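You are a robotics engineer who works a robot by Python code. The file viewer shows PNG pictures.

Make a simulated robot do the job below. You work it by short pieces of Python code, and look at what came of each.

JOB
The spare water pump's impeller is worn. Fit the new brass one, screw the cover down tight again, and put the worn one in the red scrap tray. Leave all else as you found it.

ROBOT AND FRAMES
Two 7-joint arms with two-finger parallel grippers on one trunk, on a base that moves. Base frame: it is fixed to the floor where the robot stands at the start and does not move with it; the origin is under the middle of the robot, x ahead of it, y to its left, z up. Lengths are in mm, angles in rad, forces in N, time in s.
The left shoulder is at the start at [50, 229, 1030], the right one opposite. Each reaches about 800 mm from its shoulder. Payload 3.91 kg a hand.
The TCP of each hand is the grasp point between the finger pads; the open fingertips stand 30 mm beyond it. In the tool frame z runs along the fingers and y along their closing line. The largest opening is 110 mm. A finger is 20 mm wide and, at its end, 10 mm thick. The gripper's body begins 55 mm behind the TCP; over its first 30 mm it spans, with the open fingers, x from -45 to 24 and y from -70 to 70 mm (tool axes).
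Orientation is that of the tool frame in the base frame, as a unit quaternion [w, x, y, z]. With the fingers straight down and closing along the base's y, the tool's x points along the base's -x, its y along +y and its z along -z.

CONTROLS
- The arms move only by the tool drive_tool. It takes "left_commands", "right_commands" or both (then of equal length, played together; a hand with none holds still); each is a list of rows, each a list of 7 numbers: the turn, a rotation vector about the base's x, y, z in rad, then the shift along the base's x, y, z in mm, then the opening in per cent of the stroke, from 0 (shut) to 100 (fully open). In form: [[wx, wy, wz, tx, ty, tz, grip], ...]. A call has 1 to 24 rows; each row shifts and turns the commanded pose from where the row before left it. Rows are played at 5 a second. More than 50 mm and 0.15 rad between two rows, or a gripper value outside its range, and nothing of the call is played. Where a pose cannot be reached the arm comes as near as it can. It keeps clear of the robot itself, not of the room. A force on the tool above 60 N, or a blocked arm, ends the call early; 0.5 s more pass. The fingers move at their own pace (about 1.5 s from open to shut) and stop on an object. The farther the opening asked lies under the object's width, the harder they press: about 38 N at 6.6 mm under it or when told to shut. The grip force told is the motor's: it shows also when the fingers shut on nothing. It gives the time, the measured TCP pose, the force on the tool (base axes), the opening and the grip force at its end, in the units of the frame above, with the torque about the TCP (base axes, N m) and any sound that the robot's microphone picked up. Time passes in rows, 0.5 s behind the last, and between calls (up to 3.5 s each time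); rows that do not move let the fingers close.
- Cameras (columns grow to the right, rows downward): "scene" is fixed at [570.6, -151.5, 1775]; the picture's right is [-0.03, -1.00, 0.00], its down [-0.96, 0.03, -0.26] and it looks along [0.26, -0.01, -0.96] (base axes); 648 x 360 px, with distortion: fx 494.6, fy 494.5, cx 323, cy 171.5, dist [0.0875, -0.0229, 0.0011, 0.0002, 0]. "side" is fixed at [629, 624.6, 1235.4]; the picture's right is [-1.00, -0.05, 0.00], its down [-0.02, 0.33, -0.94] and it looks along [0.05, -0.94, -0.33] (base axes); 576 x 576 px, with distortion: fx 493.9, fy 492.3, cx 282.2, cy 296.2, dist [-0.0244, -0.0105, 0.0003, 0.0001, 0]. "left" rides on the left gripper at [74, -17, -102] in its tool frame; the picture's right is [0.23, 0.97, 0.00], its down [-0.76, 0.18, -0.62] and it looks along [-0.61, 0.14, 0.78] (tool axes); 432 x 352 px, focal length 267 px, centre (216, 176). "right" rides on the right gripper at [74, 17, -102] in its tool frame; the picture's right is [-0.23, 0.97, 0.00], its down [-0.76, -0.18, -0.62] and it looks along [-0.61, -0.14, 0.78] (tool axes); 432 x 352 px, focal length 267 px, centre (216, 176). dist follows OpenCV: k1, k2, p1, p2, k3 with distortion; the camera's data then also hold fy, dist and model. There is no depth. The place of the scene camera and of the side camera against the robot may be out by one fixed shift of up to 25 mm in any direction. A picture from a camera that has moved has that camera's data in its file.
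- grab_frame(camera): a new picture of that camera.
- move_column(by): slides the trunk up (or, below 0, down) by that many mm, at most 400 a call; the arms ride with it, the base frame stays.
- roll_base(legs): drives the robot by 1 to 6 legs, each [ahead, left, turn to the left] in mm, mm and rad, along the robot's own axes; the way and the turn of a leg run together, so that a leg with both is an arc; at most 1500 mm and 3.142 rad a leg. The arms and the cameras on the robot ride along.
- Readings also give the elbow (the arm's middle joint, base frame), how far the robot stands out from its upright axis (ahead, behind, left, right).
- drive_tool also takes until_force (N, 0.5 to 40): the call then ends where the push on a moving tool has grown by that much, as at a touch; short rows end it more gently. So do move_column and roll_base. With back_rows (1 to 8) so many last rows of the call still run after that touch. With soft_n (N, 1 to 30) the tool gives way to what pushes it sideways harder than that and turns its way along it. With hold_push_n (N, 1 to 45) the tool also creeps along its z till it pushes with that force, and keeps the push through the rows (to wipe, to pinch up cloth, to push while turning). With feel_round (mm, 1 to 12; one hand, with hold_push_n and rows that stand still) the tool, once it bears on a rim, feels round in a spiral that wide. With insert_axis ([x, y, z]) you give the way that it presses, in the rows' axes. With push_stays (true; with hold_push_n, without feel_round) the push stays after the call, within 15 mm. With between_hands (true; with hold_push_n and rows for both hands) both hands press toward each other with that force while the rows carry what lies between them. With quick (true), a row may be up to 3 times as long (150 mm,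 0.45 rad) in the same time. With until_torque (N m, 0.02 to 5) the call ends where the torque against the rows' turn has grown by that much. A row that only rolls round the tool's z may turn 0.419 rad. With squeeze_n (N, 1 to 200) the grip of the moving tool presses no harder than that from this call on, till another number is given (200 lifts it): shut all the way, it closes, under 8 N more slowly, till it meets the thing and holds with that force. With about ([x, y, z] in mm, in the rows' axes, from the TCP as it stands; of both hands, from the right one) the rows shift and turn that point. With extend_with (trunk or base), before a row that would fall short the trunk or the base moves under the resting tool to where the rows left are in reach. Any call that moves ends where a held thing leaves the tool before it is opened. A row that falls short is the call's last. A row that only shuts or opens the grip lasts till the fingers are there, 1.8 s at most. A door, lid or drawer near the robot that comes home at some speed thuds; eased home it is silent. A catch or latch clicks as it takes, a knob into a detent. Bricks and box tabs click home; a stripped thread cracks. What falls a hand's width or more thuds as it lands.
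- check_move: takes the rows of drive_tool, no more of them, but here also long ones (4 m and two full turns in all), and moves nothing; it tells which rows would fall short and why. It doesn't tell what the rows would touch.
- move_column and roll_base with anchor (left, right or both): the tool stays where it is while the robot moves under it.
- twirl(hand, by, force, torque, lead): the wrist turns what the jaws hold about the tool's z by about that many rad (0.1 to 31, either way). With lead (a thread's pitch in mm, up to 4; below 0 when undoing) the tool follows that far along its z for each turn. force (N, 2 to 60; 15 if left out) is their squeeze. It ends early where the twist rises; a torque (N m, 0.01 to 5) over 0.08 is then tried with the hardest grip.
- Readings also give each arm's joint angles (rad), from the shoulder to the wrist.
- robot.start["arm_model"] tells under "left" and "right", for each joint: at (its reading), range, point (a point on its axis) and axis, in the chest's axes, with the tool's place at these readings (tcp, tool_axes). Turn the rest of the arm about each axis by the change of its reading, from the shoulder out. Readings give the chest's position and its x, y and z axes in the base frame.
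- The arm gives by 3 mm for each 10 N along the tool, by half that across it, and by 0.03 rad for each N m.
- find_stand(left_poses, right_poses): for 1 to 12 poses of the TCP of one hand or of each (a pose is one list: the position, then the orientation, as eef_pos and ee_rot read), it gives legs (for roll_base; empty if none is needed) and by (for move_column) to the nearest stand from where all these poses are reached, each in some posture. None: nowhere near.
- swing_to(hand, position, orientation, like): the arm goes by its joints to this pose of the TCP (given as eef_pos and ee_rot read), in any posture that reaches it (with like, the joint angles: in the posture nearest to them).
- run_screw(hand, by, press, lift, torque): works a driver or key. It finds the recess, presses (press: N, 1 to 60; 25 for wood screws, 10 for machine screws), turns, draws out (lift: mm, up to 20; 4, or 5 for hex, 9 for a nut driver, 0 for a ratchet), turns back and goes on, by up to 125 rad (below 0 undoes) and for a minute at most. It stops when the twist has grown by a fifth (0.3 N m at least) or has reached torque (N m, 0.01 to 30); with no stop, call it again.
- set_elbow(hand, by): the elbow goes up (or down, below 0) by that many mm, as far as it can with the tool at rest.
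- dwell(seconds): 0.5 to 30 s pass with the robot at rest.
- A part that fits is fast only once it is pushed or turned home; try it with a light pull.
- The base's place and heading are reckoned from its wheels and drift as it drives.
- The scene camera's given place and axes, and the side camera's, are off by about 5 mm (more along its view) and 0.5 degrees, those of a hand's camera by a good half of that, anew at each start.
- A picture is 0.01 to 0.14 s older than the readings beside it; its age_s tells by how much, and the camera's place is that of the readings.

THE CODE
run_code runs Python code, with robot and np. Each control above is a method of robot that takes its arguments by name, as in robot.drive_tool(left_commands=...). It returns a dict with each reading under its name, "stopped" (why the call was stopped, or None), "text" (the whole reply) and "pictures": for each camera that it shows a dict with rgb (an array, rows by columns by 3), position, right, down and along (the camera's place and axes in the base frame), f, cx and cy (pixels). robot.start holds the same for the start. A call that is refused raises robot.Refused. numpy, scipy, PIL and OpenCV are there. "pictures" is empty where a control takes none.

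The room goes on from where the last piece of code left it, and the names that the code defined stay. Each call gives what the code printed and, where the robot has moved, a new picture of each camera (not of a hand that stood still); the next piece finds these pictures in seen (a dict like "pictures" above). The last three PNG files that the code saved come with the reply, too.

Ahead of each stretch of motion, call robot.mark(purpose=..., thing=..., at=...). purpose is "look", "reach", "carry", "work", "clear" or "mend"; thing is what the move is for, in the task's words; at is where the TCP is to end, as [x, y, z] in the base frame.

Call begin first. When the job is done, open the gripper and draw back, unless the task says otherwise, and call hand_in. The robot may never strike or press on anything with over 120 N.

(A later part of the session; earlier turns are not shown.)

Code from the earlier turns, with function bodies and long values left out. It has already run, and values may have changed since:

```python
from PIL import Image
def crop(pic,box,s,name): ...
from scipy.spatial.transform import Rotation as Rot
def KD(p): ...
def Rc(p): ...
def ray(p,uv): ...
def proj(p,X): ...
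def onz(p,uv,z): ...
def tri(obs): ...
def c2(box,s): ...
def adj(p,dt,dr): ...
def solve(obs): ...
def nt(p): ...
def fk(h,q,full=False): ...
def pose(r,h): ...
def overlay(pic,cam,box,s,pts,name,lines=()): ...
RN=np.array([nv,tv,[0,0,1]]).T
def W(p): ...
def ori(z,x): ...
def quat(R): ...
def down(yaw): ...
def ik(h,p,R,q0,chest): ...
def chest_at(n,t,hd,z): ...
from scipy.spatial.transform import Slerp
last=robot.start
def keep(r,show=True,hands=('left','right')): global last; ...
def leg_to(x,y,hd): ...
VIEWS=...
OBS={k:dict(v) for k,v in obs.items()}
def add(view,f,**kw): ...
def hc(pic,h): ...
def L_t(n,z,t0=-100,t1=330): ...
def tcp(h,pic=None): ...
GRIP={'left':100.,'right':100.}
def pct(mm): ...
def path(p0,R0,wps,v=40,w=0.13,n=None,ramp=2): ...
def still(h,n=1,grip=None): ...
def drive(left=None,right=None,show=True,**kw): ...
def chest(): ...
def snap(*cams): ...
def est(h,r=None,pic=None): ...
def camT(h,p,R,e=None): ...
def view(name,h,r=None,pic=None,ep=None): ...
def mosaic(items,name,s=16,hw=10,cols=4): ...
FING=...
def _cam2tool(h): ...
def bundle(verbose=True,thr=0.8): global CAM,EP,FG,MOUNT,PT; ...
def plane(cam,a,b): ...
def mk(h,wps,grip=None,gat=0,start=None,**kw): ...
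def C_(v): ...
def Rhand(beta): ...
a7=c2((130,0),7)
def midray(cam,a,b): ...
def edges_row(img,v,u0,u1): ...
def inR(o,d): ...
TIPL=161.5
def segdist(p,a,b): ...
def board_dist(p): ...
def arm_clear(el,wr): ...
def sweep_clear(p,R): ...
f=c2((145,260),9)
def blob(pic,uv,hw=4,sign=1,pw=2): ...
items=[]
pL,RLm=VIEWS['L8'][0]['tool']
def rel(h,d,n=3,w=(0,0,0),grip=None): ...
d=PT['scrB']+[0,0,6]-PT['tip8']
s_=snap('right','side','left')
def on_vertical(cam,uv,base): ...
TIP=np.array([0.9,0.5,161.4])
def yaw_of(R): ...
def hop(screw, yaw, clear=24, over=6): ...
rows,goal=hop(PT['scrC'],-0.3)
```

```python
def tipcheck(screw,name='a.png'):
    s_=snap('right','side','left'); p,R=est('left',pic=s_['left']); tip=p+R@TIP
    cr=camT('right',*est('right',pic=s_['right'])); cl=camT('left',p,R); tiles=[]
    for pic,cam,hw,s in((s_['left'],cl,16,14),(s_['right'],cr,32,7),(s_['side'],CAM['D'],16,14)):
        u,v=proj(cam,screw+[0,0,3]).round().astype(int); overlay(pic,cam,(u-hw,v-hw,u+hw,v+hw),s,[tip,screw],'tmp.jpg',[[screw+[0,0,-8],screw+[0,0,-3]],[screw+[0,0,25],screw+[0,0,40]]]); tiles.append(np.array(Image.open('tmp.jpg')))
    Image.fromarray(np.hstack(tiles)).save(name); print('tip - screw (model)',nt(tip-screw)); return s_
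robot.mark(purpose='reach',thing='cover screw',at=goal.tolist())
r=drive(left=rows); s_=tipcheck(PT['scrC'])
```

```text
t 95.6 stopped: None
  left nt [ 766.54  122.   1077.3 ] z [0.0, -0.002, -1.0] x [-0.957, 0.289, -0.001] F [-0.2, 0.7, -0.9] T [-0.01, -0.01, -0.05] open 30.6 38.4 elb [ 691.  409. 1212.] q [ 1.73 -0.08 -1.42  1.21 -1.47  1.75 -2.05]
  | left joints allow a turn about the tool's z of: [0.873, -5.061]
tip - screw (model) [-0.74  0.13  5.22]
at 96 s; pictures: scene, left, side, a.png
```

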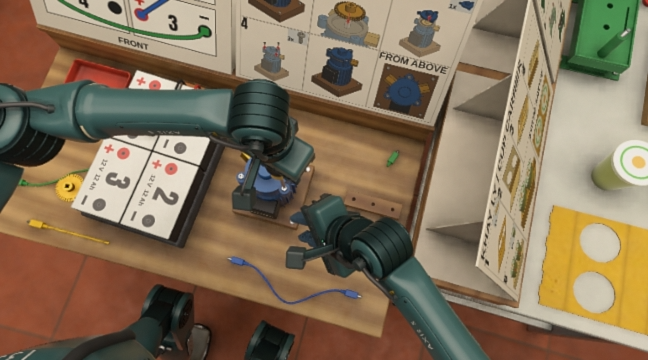

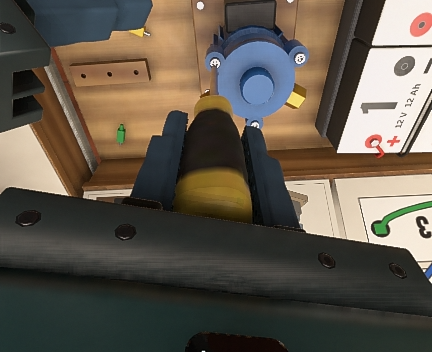

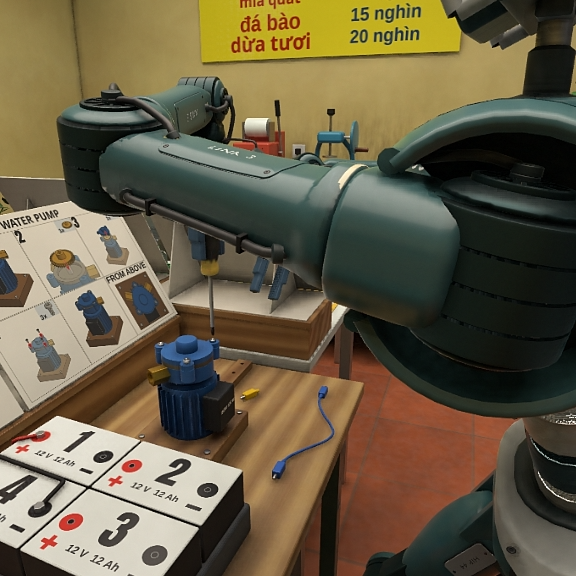

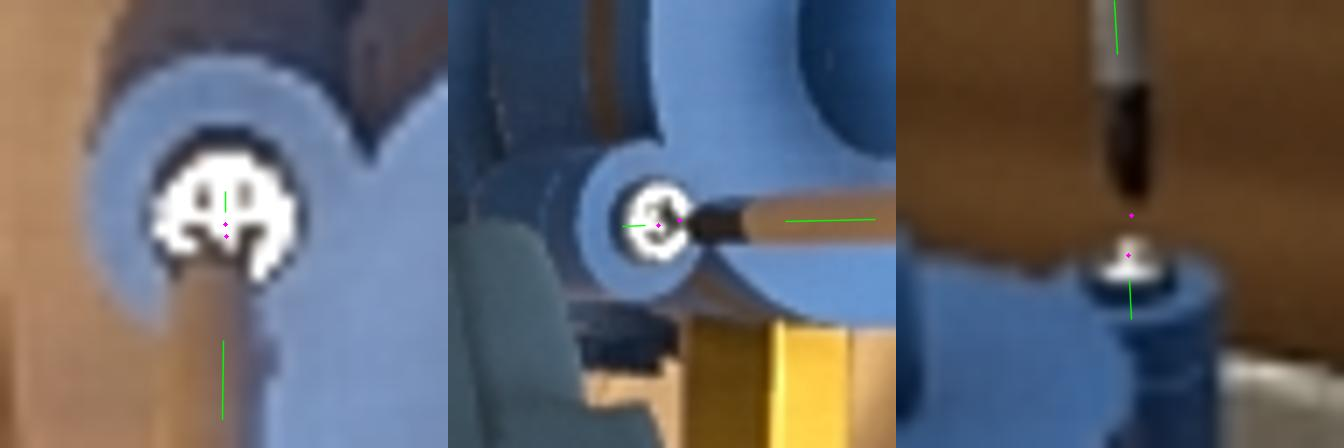

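```python
robot.mark(purpose='work',thing='cover screw',at=(PT['scrC']+[0,0,TIPL+3]).tolist())
r=keep(robot.run_screw(hand='left',by=-17.5,press=10,lift=4),hands=['left'])
s_=tipcheck(PT['scrC'])
```

```text
t 152.3 stopped: None
  left nt [ 766.51  123.46 1074.9 ] z [0.0, 0.0, -1.0] x [0.472, 0.881, 0.0] F [-0.4, 0.5, -1.0] T [-0.04, 0.02, 0.01] open 30.2 38.6 elb [ 686.  412. 1241.] q [ 1.84 -0.07 -1.59  1.21 -1.31  1.63  2.45]
  | turned: -9.303
tip - screw (model) [0.09 1.87 3.17]
at 152 s; pictures: scene, left, side, a.png
```

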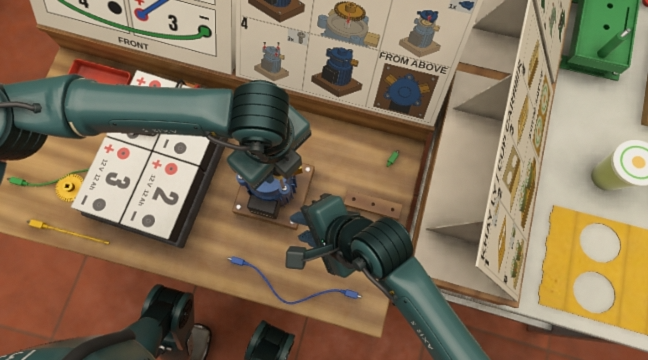

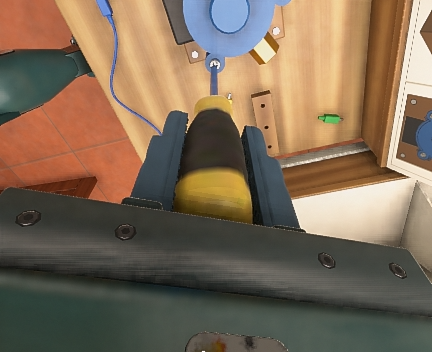

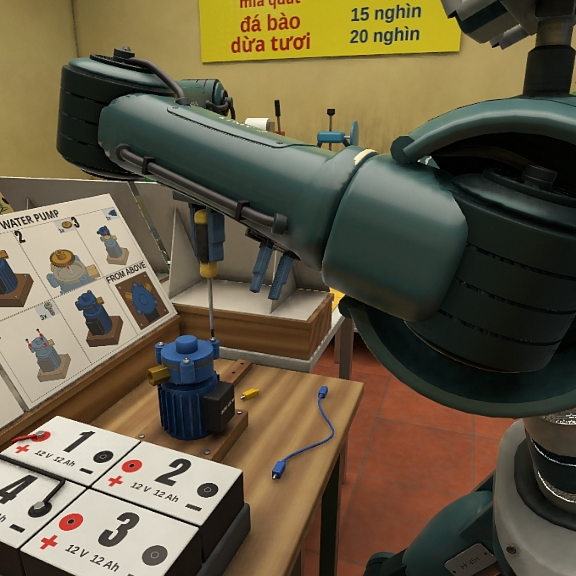

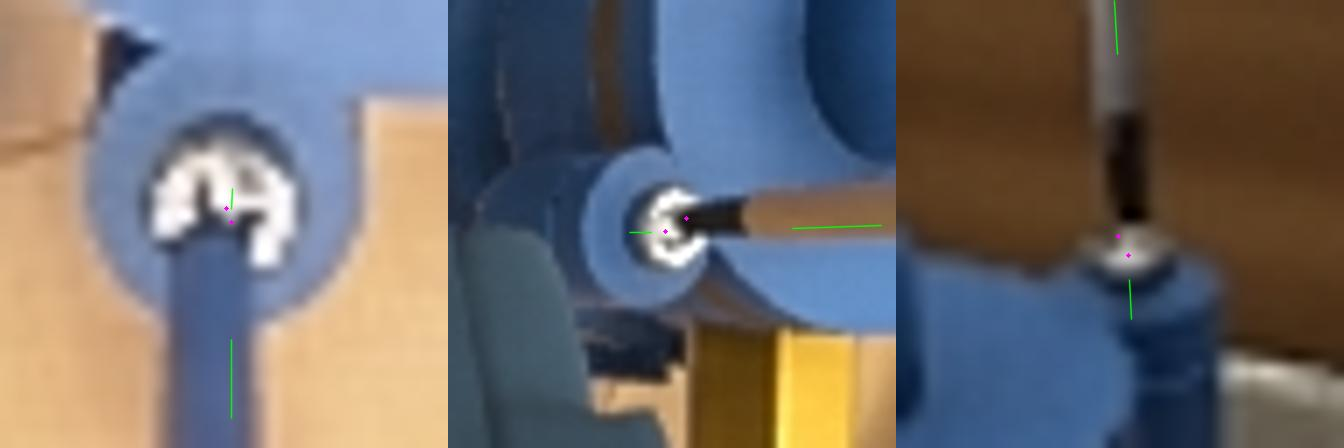

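```python
TIP=np.array([0.3,-0.4,160.4])
rows,goal=hop(PT['scrA'],-0.1,over=5); t_=robot.check_move(left_commands=rows)['text']; print(t_)
if t_.startswith('every'):
    robot.mark(purpose='reach',thing='cover screw',at=goal.tolist())
    r=drive(left=rows); s_=tipcheck(PT['scrA'])
```

```text
every row is in reach
t 156.1 stopped: None
  left nt [ 839.36  162.31 1075.8 ] z [-0.0, 0.002, -1.0] x [-0.995, 0.104, 0.0] F [0.8, -0.5, -0.5] T [0.0, -0.01, 0.0] open 30.1 37.9 elb [ 696.  424. 1212.] q [ 1.73 -0.04 -1.46  1.   -1.49  1.75 -2.11]
  | left joints allow a turn about the tool's z of: [0.873, -5.061]
tip - screw (model) [ 1.42 -0.63  5.27]
at 156 s; pictures: scene, left, side, a.png
```

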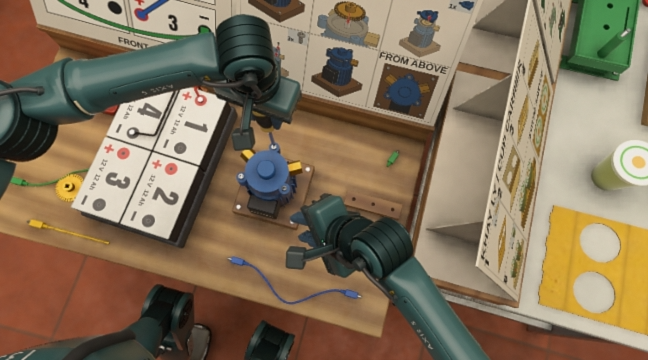

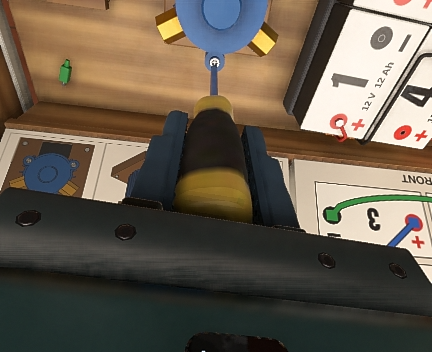

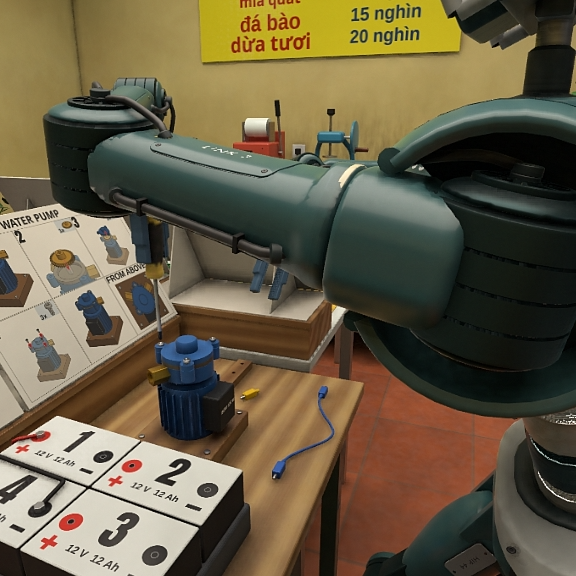

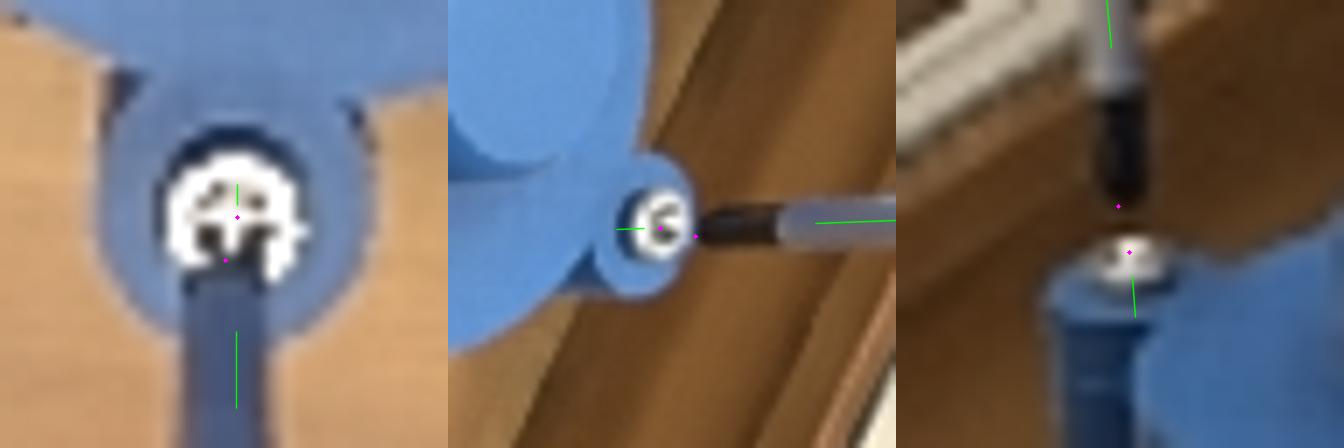

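```python
robot.mark(purpose='work',thing='cover screw',at=(PT['scrA']+[0,0,TIPL+3]).tolist())
r=keep(robot.run_screw(hand='left',by=-13.3,press=10,lift=4),hands=['left'])
s_=tipcheck(PT['scrA']); crop(s_['right'],(255,0,375,130),8,'b.png'); crop(s_['side'],(145,300,230,390),10,'c.png')
```

```text
t 211.4 stopped: None
  left nt [ 837.53  164.89 1076.5 ] z [0.0, -0.003, -1.0] x [0.278, 0.961, -0.003] F [0.8, 0.4, -0.9] T [-0.02, 0.03, 0.0] open 30.2 38.4 elb [ 694.  427. 1226.] q [ 1.79 -0.03 -1.57  1.01 -1.38  1.68  2.42]
  | turned: -9.303
tip - screw (model) [0.4  0.92 4.83]
at 211 s; pictures: scene, left, side, a.png, b.png, c.png
```

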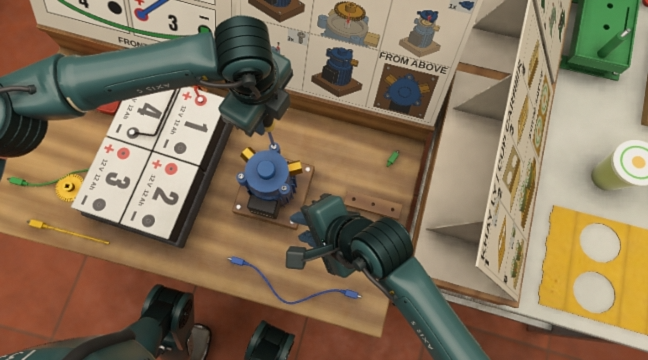

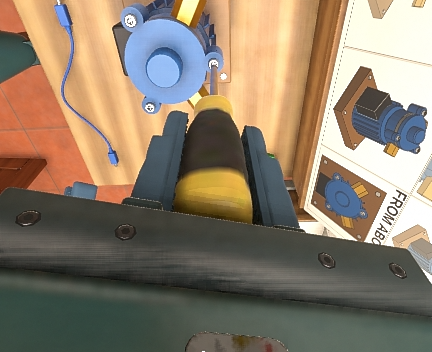

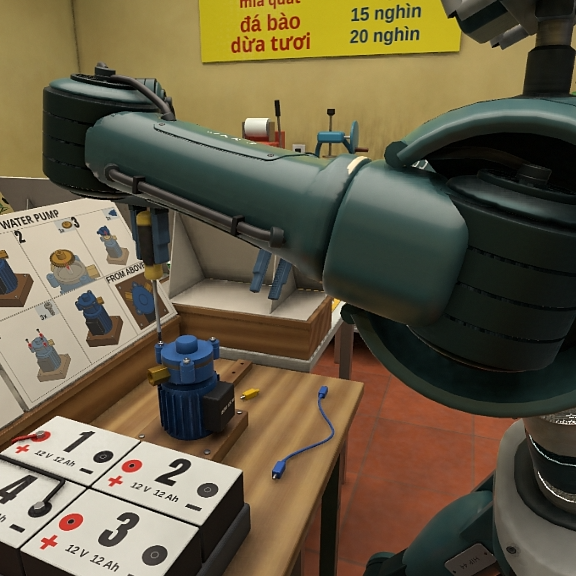

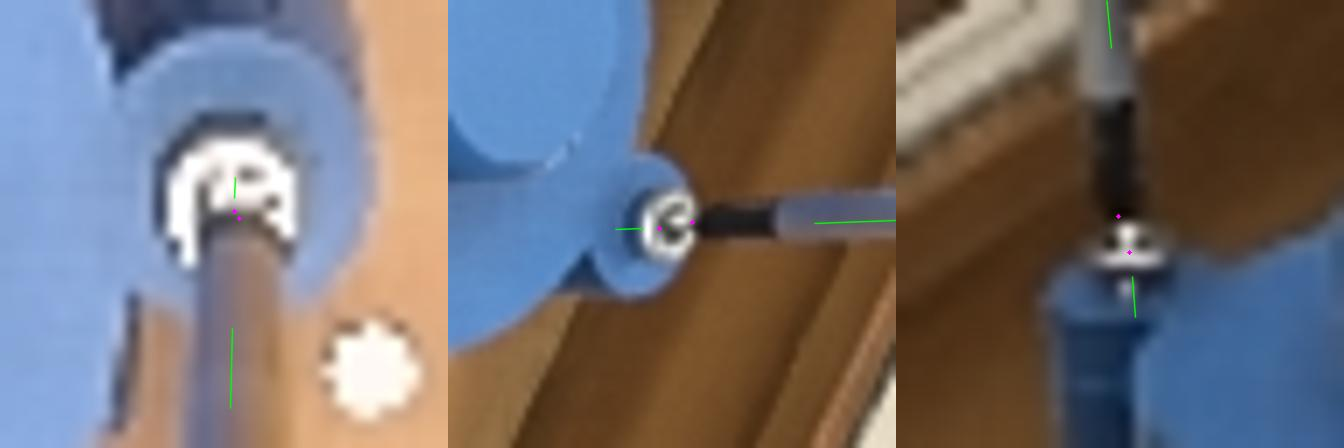

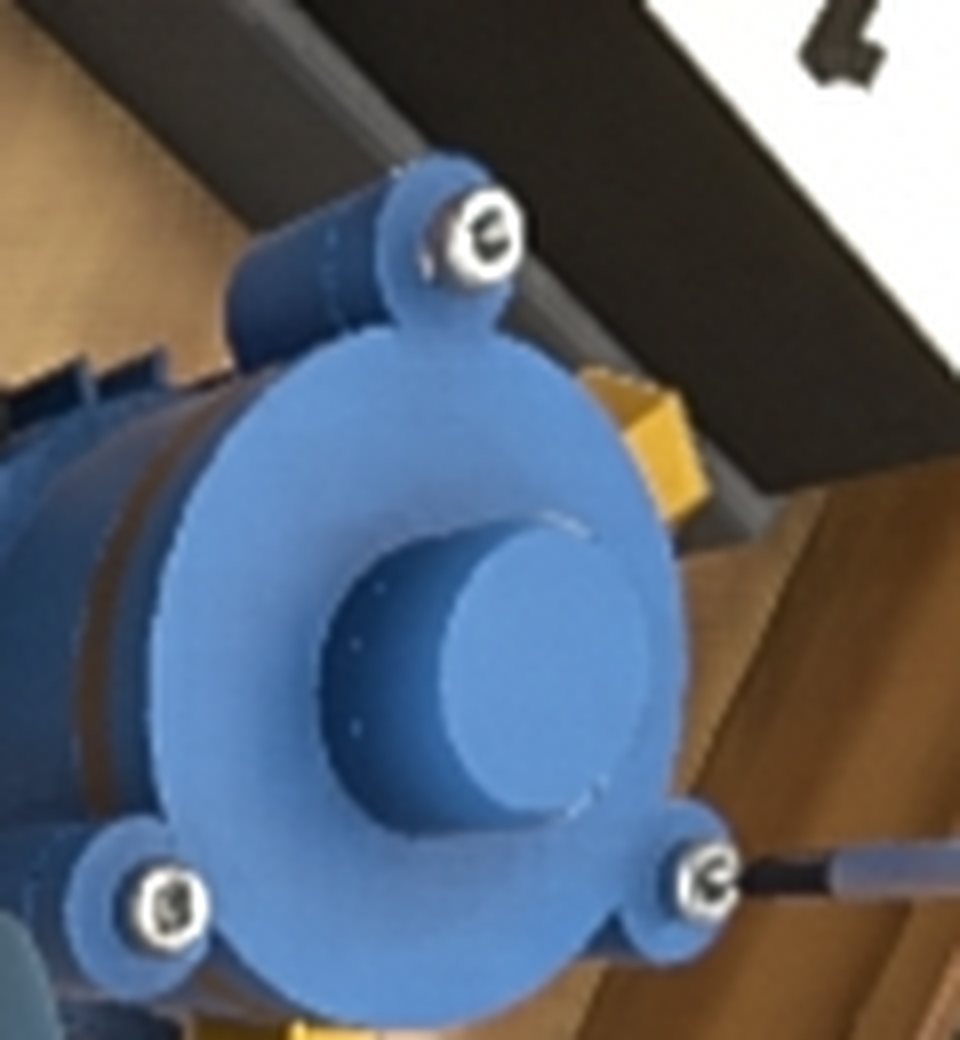

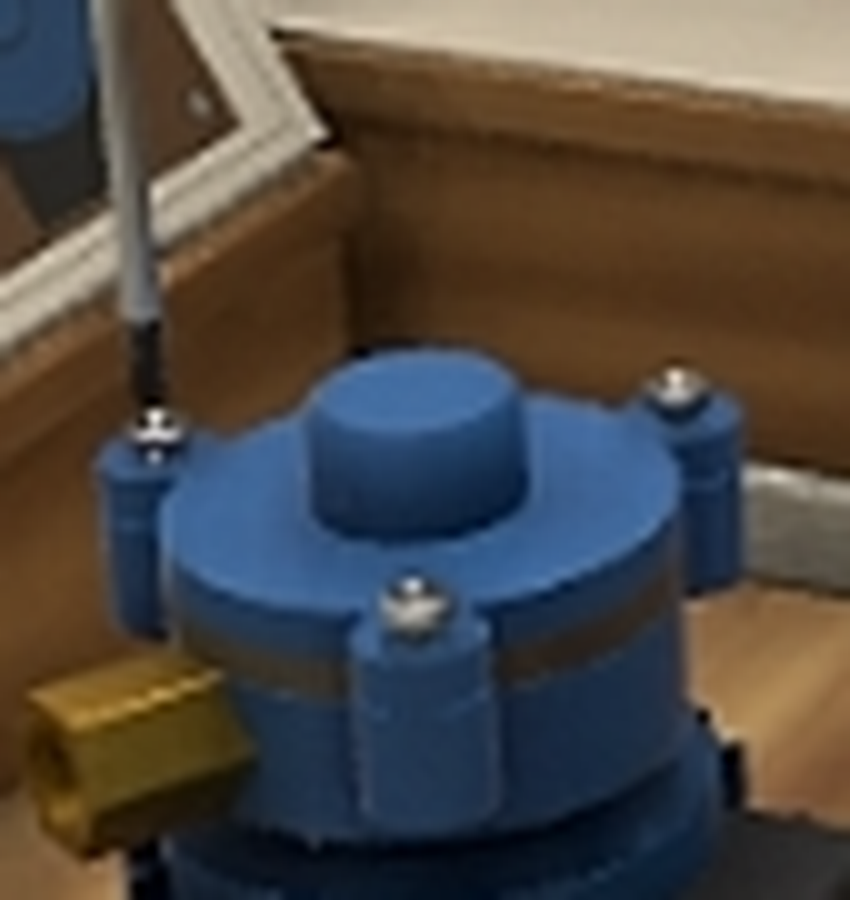

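```python
cr=camT('right',*est('right')); f=c2((255,0),8)
RISE={k:on_vertical(CAM['R8'],f(*uv),PT[k])[0] for k,uv in dict(scrB=(490,234),scrC=(173,908),scrA=(713,880)).items()}; print(RISE)
# top of the cover: centre of each ear's outline
for k,uv in dict(scrB=(448,250),scrC=(139,908),scrA=(677,882)).items(): print(k,on_vertical(CAM['R8'],f(*uv),PT[k]))
pL,RLm=est('left'); LPARK=(W([790,410,1120]),down(yaw_of(RLm)))
rowsL=mk('left',[(pL+[0,0,28],RLm),(W([820,250,1120]),RLm),LPARK],v=36)
YW=np.radians(-60); Rs=down(YW); pR,RR=est('right')
tgt=PT['scrC']+[0,0,30+14]
rowsR=still('right',3)+mk('right',[(W([752,108,985]),Slerp([0,1],Rot.from_matrix([RR,Rs]))(.8).as_matrix()),(tgt,Rs)],v=20,w=.11,grip=pct(18))
n=max(len(rowsL),len(rowsR)); t_=robot.check_move(left_commands=rowsL+still('left',n-len(rowsL)),right_commands=rowsR+still('right',n-len(rowsR),pct(18)))['text']; print(len(rowsL),len(rowsR),t_)
if t_.startswith('every'):
    robot.mark(purpose='reach',thing='cover screw',at=(PT['scrC']+[0,0,27]).tolist())
    r=drive(left=rowsL,right=rowsR)
    s_=snap('right','side'); cr=camT('right',*est('right',pic=s_['right']))
    overlay(s_['right'],cr,(170,80,270,170),12,[PT['scrC']+[0,0,RISE['scrC']],PT['scrC']-[0,0,3.3]],'a.png')
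```

```text
{'scrB': np.float64(2.0449441410272824), 'scrC': np.float64(1.181588029243004), 'scrA': np.float64(1.1462952817724814)}
scrB (np.float64(-4.43310940755489), np.float64(0.6598003033453632))
scrC (np.float64(-5.341104874085562), np.float64(0.2911800346129192))
scrA (np.float64(-4.442220730401383), np.float64(0.1729866383032635))
10 12 every row is in reach
t 214.3 stopped: None
  left nt [ 788.52  407.73 1118.6 ] z [0.0, -0.003, -1.0] x [0.278, 0.961, -0.003] F [-0.6, 0.4, -0.7] T [0.02, 0.01, 0.0] open 30.1 37.5 elb [ 635.  662. 1236.] q [ 1.88  0.76 -1.51  1.73 -1.3   1.8   2.38]
  right nt [765.66 122.47 953.4 ] z [0.005, 0.002, -1.0] x [-0.502, 0.865, -0.001] F [-0.7, 0.3, -0.3] T [-0.03, 0.02, 0.02] open 18.4 0.1 elb [ 624. -143. 1144.] q [ 1.51  0.54 -1.55  1.76 -1.63  1.57 -0.96]
  | left joints allow a turn about the tool's z of: [5.411, -0.698] | right joints allow a turn about the tool's z of: [4.014, -1.92]
at 214 s; pictures: scene, right, left, side, a.png
```

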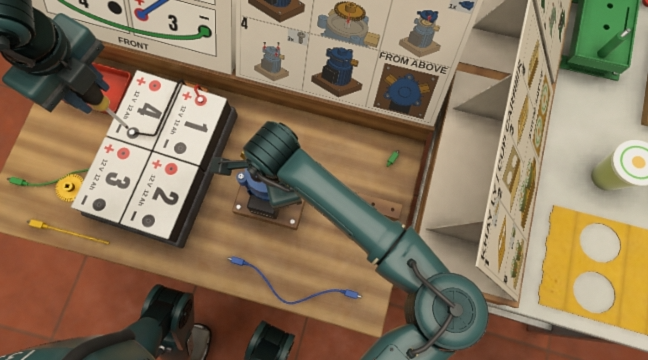

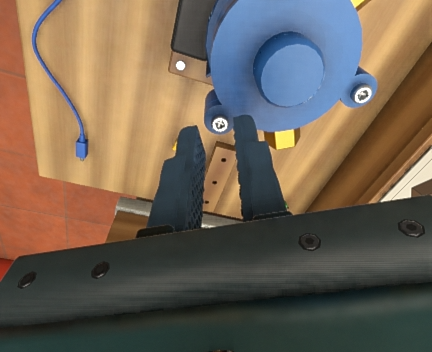

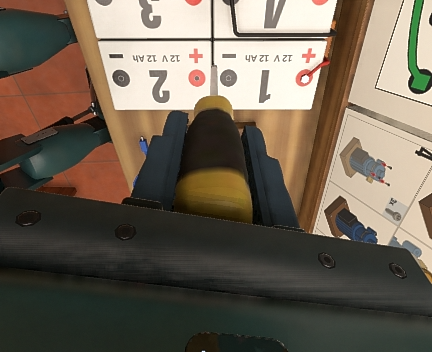

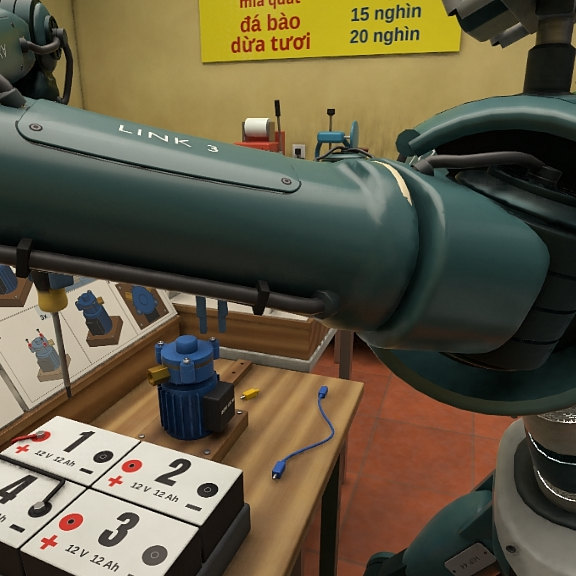

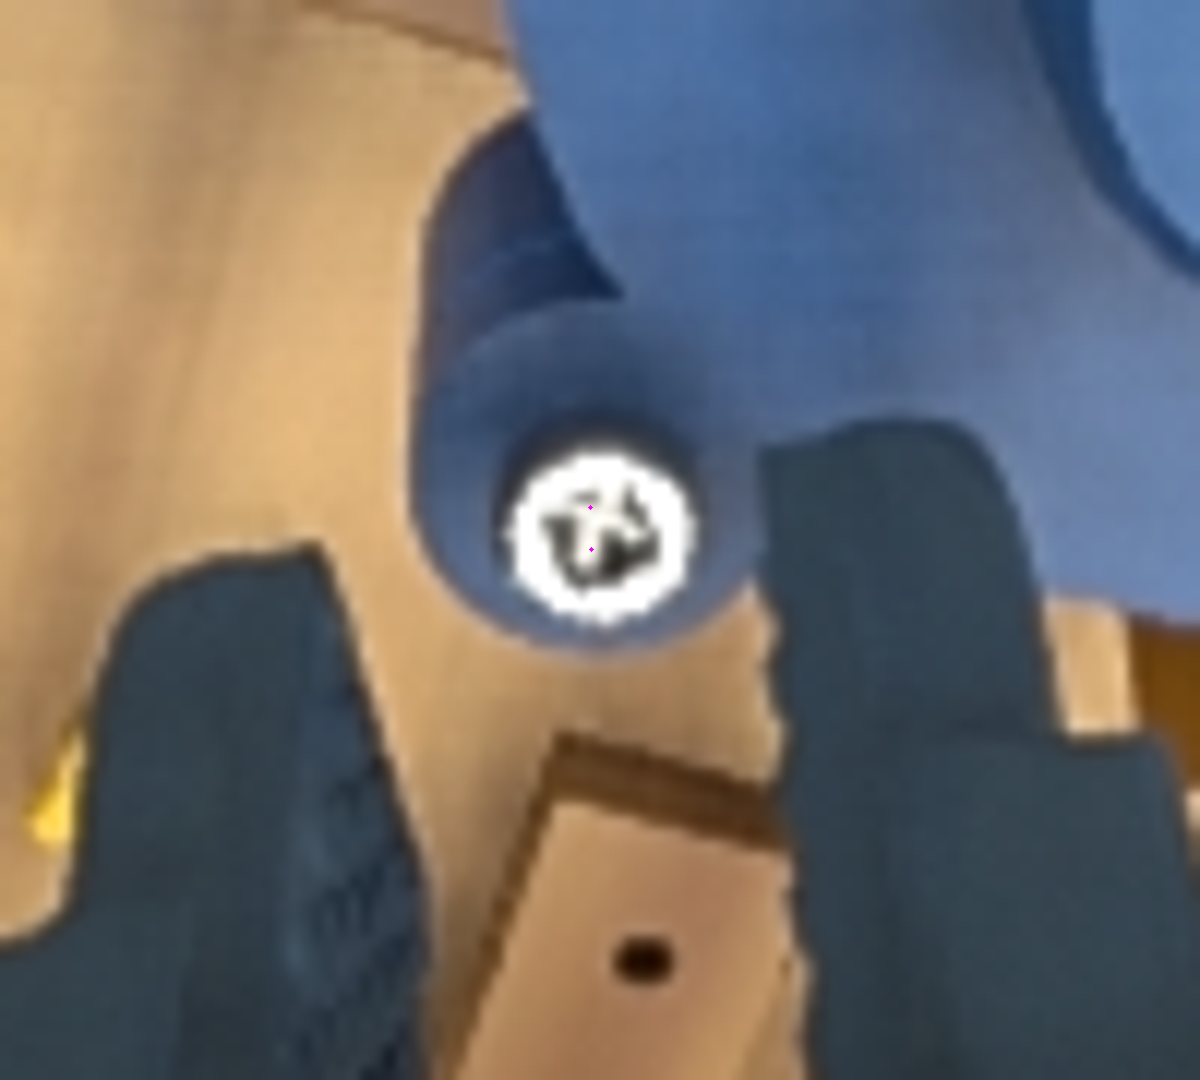

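```python
view('R9','right',pic=s_['right']); pic=VIEWS['R9'][0]; f12=c2((170,80),12)
for k in('h1','h2','boltNR'):
    uv=proj(C_('R9'),PT[k]); b=blob(pic,uv,hw=7 if k[0]=='b' else 5,sign=1 if k[0]=='b' else -1); print(k,np.array(b)-uv); OBS[k]['R9']=b
add('R9',f12,scrC2=(600,540)); add('R8',c2((255,0),8),scrC2=(173,908),scrA2=(713,880))
OBS['scrA2']['R9']=blob(pic,proj(C_('R9'),PT['scrA']+[0,0,1.2]),hw=11)
FING+=[('right',18.3,(1,-1),f12(322,543)),('right',18.3,(1,1),f12(756,448)),('right',18.3,(-1,-1),f12(432,900))]
bundle(['scrA','scrB','scrC','scrA2','scrC2','h1','h2','h3','knob'])
cm=camT('right',np.zeros(3),np.eye(3)); p,R=est('right',pic=s_['right'])
def target_rel(uv,zw,p,R,h='right'):
    # where a thing seen at uv lies, at world height zw, relative to the TCP (base axes)
    return onz(camT(h,p,R),uv,zw)-p
d=target_rel(f12(600,540),PT['scrC2'][2],p,R); print('rel',nt(d),'model',nt(PT['scrC']-p))
```

```text
h1 [ 0.25 -0.93]
h2 [ 0.09 -0.66]
boltNR [ 0.1  -0.59]
epochs [1.53 1.05 1.99] mount L [ 1.03  0.63 -2.66 -2.22  2.29  0.96] R [-0.82 -1.4   0.07 -3.5  -0.05 -3.25] sigR [0.27 0.37 0.59 1.46 1.47 1.32] finger [-0.27  1.1  -0.3 ] fres max 0.8
scrA [837.4  163.72 909.76] [0.44 0.37 0.72] {}
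scrB [767.18 204.45 909.82] [0.39 0.36 0.7 ] {}
scrC [767.14 123.06 909.79] [0.39 0.37 0.71] {}
knob [789.98 163.97 924.79] [0.4  0.37 0.75] {'R8': [-0.8, -0.2]}
h1 [815.54  -4.16 755.82] [0.51 0.6  1.15] {}
h2 [815.67 -46.28 755.46] [0.53 0.64 1.1 ] {}
h3 [815.7  -88.12 755.7 ] [0.58 0.71 1.19] {}
scrC2 [767.09 123.15 911.05] [0.38 0.4  0.77] {}
scrA2 [837.93 164.11 910.59] [0.7  0.41 0.94] {}
rel [  0.81   1.1  -42.23] model [  0.85   0.89 -43.5 ]
at 214 s; pictures: none, as the robot has not moved
```

```python
def level(h,R,Rt=None):
    z=R[:,2]; return np.cross(z,[0,0,-1.])
w=level('right',R)
rows=rel('right',[d[0],d[1],-11],3,w=w)+[[0,0,0,0,0,-1.5,GRIP['right']]]*7+[[0,0,0,0,0,0.7,GRIP['right']]]
r=drive(right=rows,until_force=2.5,back_rows=1)
s_=snap('right','side'); p,R=est('right',pic=s_['right']); print(nt(p))
overlay(s_['right'],cm,(170,90,270,180),12,[[0,0,24.5],[0,0,30]],'a.png'); crop(s_['side'],(145,300,235,390),10,'b.png')
```

```text
t 217.2 stopped: None
  right nt [767.99 124.43 936.  ] z [-0.002, 0.001, -1.0] x [-0.503, 0.864, 0.002] F [-0.7, -0.1, 0.2] T [0.02, 0.01, -0.03] open 18.4 0.0 elb [ 622. -139. 1134.] q [ 1.48  0.53 -1.57  1.74 -1.65  1.54 -0.96]
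  | right joints allow a turn about the tool's z of: [4.014, -1.92] | a touch in row 10; it went on from row 11
[768.37 124.05 936.12]
at 217 s; pictures: scene, right, side, a.png, b.png
```

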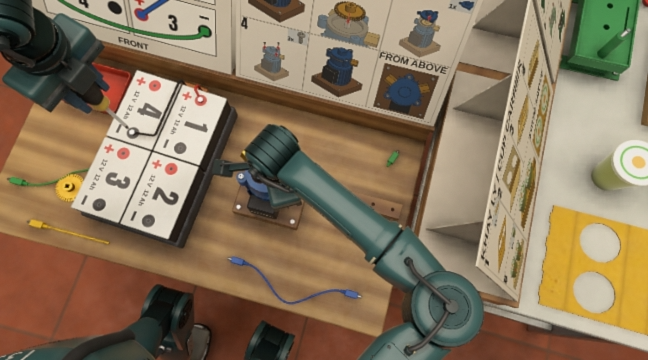

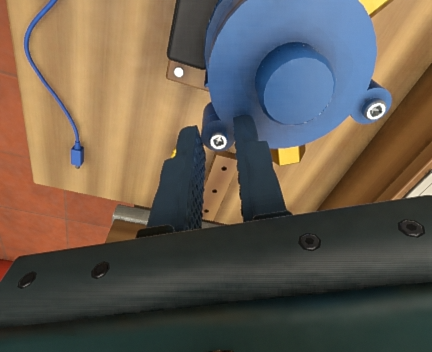

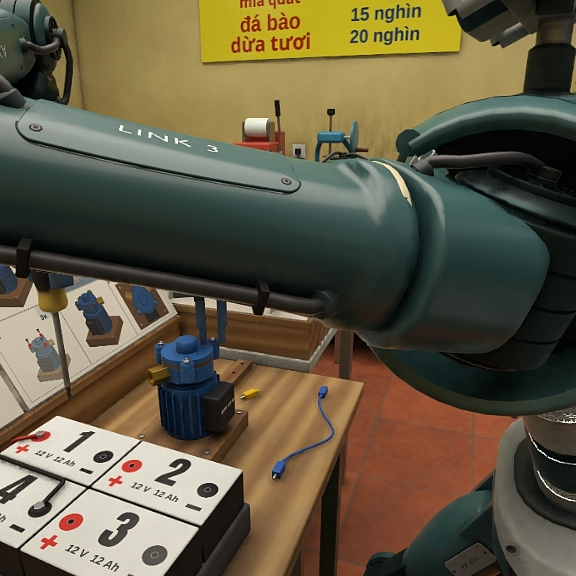

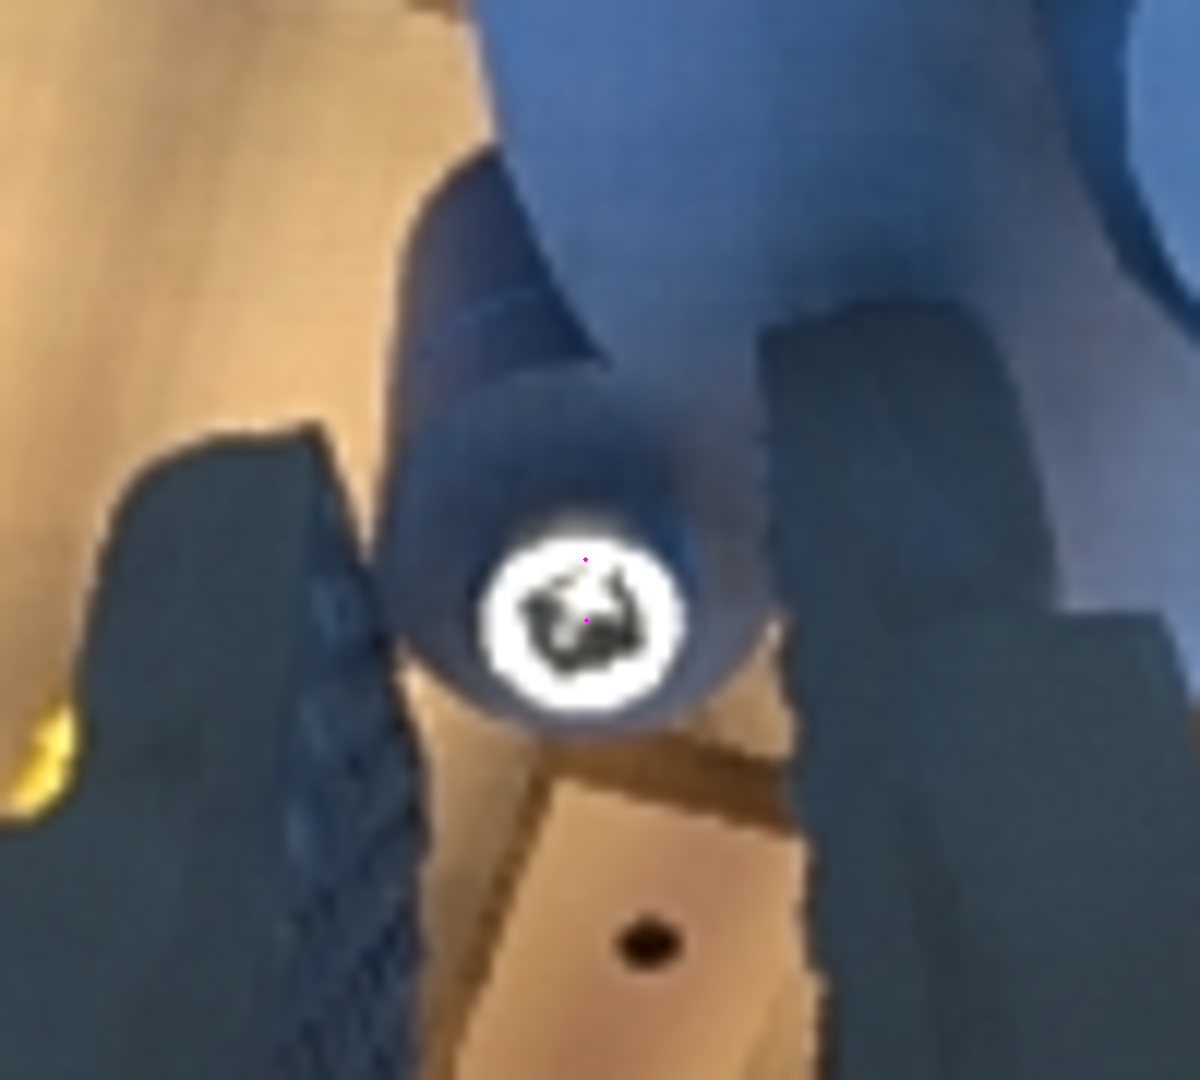

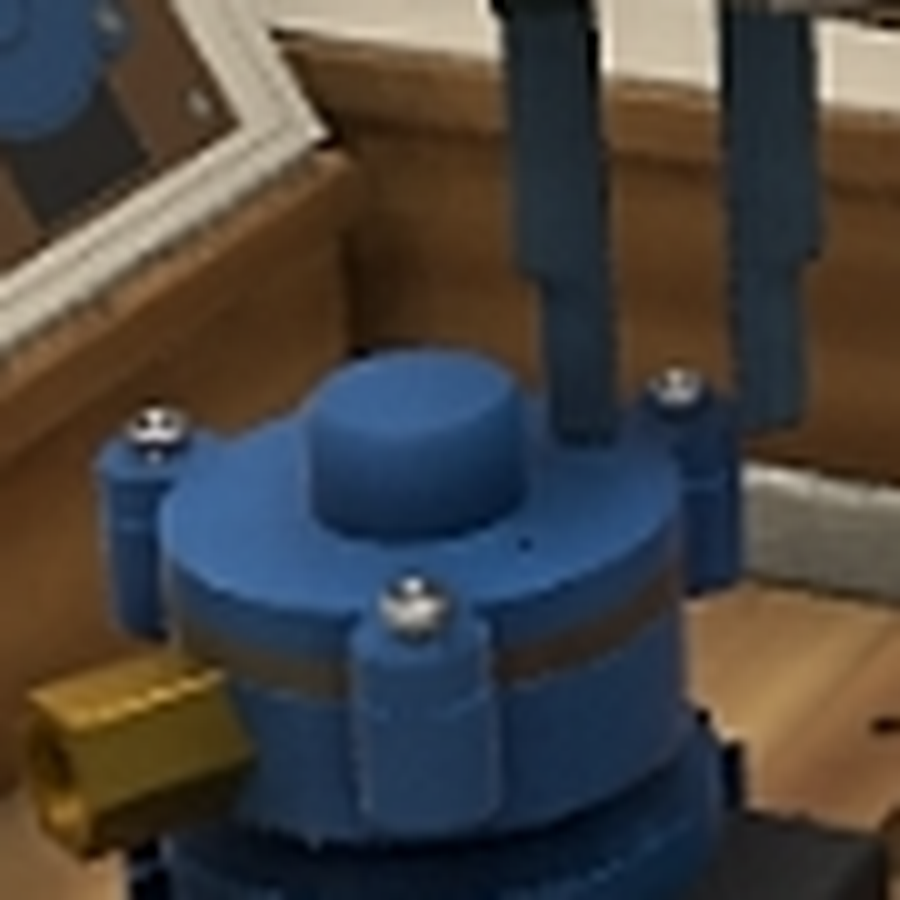

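```python
robot.mark(purpose='work',thing='cover screw',at=(p+[0,0,2]).tolist())
r=keep(robot.twirl(hand='right',by=-31,lead=-0.3,force=15),hands=['right'])
s_=snap('right','side'); p,R=est('right',pic=s_['right']); print(nt(p))
overlay(s_['right'],cm,(170,90,270,180),12,[[0,0,24.5],[0,0,30]],'a.png'); crop(s_['side'],(145,300,235,390),10,'b.png')
```

```text
t 282.9 stopped: None
  right nt [766.92 123.16 938.6 ] z [0.007, -0.006, -1.0] x [-0.86, -0.51, -0.003] F [0.8, 0.1, -0.4] T [0.01, -0.01, 0.04] open 17.6 0.0 elb [ 620. -140. 1122.] q [ 1.43  0.53 -1.49  1.76 -1.7   1.6  -2.54]
  | fingers rolled: -17.279 | strokes: 7
[766.33 123.13 938.58]
at 283 s; pictures: scene, right, side, a.png, b.png
```

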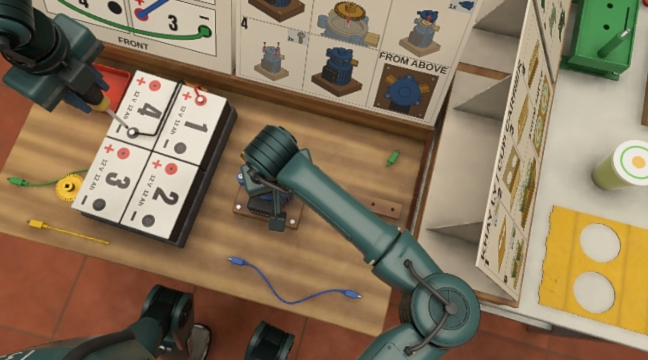

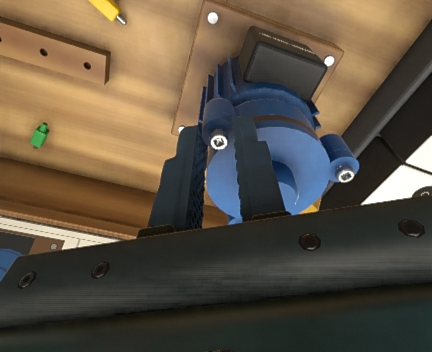

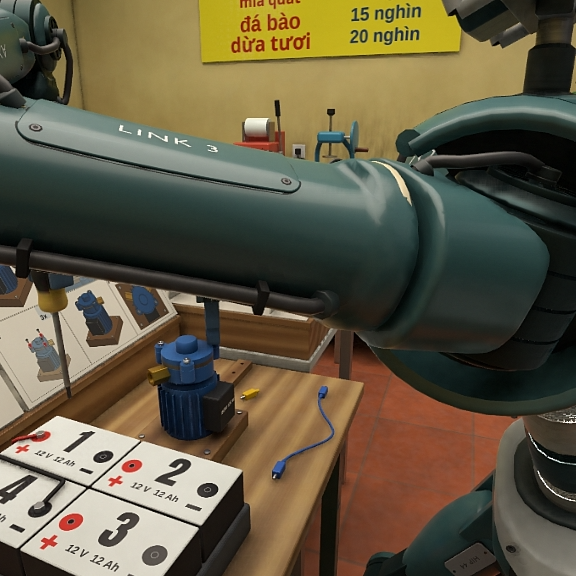

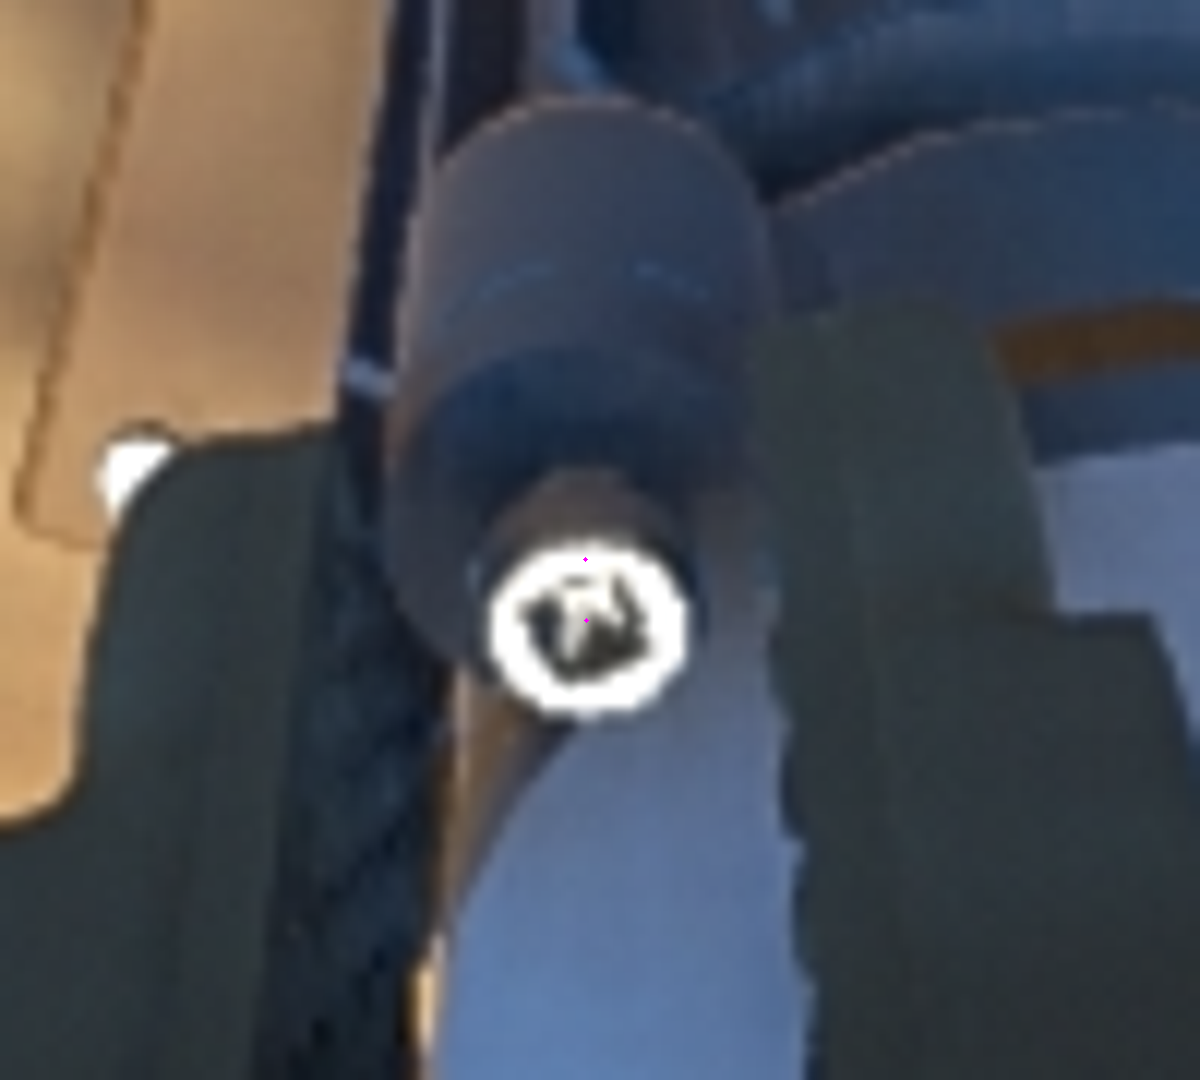

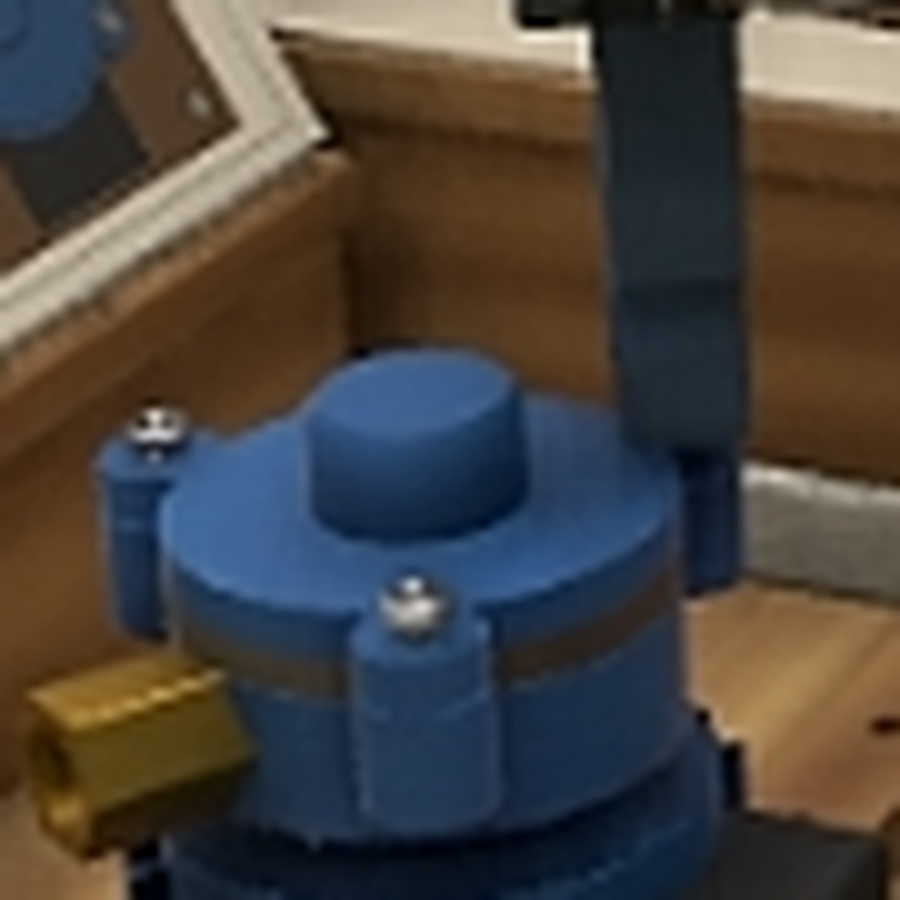

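```python
GRIP['right']=pct(17.6)
r=drive(right=rel('right',[0,0,-2],1,w=level('right',R)),show=False)
r=keep(robot.twirl(hand='right',by=-31,lead=-0.8,force=15),hands=['right'])
s_=snap('right','side'); p,R=est('right',pic=s_['right']); print(nt(p))
overlay(s_['right'],cm,(170,90,270,180),12,[[0,0,24.5],[0,0,30]],'a.png'); crop(s_['side'],(145,300,235,390),10,'b.png')
```

```text
t 298.8 stopped: it has come off its thread and is still held
  right nt [767.29 122.96 941.6 ] z [0.002, 0.005, -1.0] x [-0.858, -0.514, -0.004] F [0.1, -0.3, -0.8] T [0.01, -0.01, -0.04] open 9.8 17.3 elb [ 623. -141. 1123.] q [ 1.42  0.53 -1.48  1.75 -1.69  1.61 -2.55]
  | fingers rolled: -3.142 | strokes: 2 | stopped: it has come off its thread and is still held
[767.47 123.59 941.77]
at 299 s; pictures: scene, right, side, a.png, b.png
```

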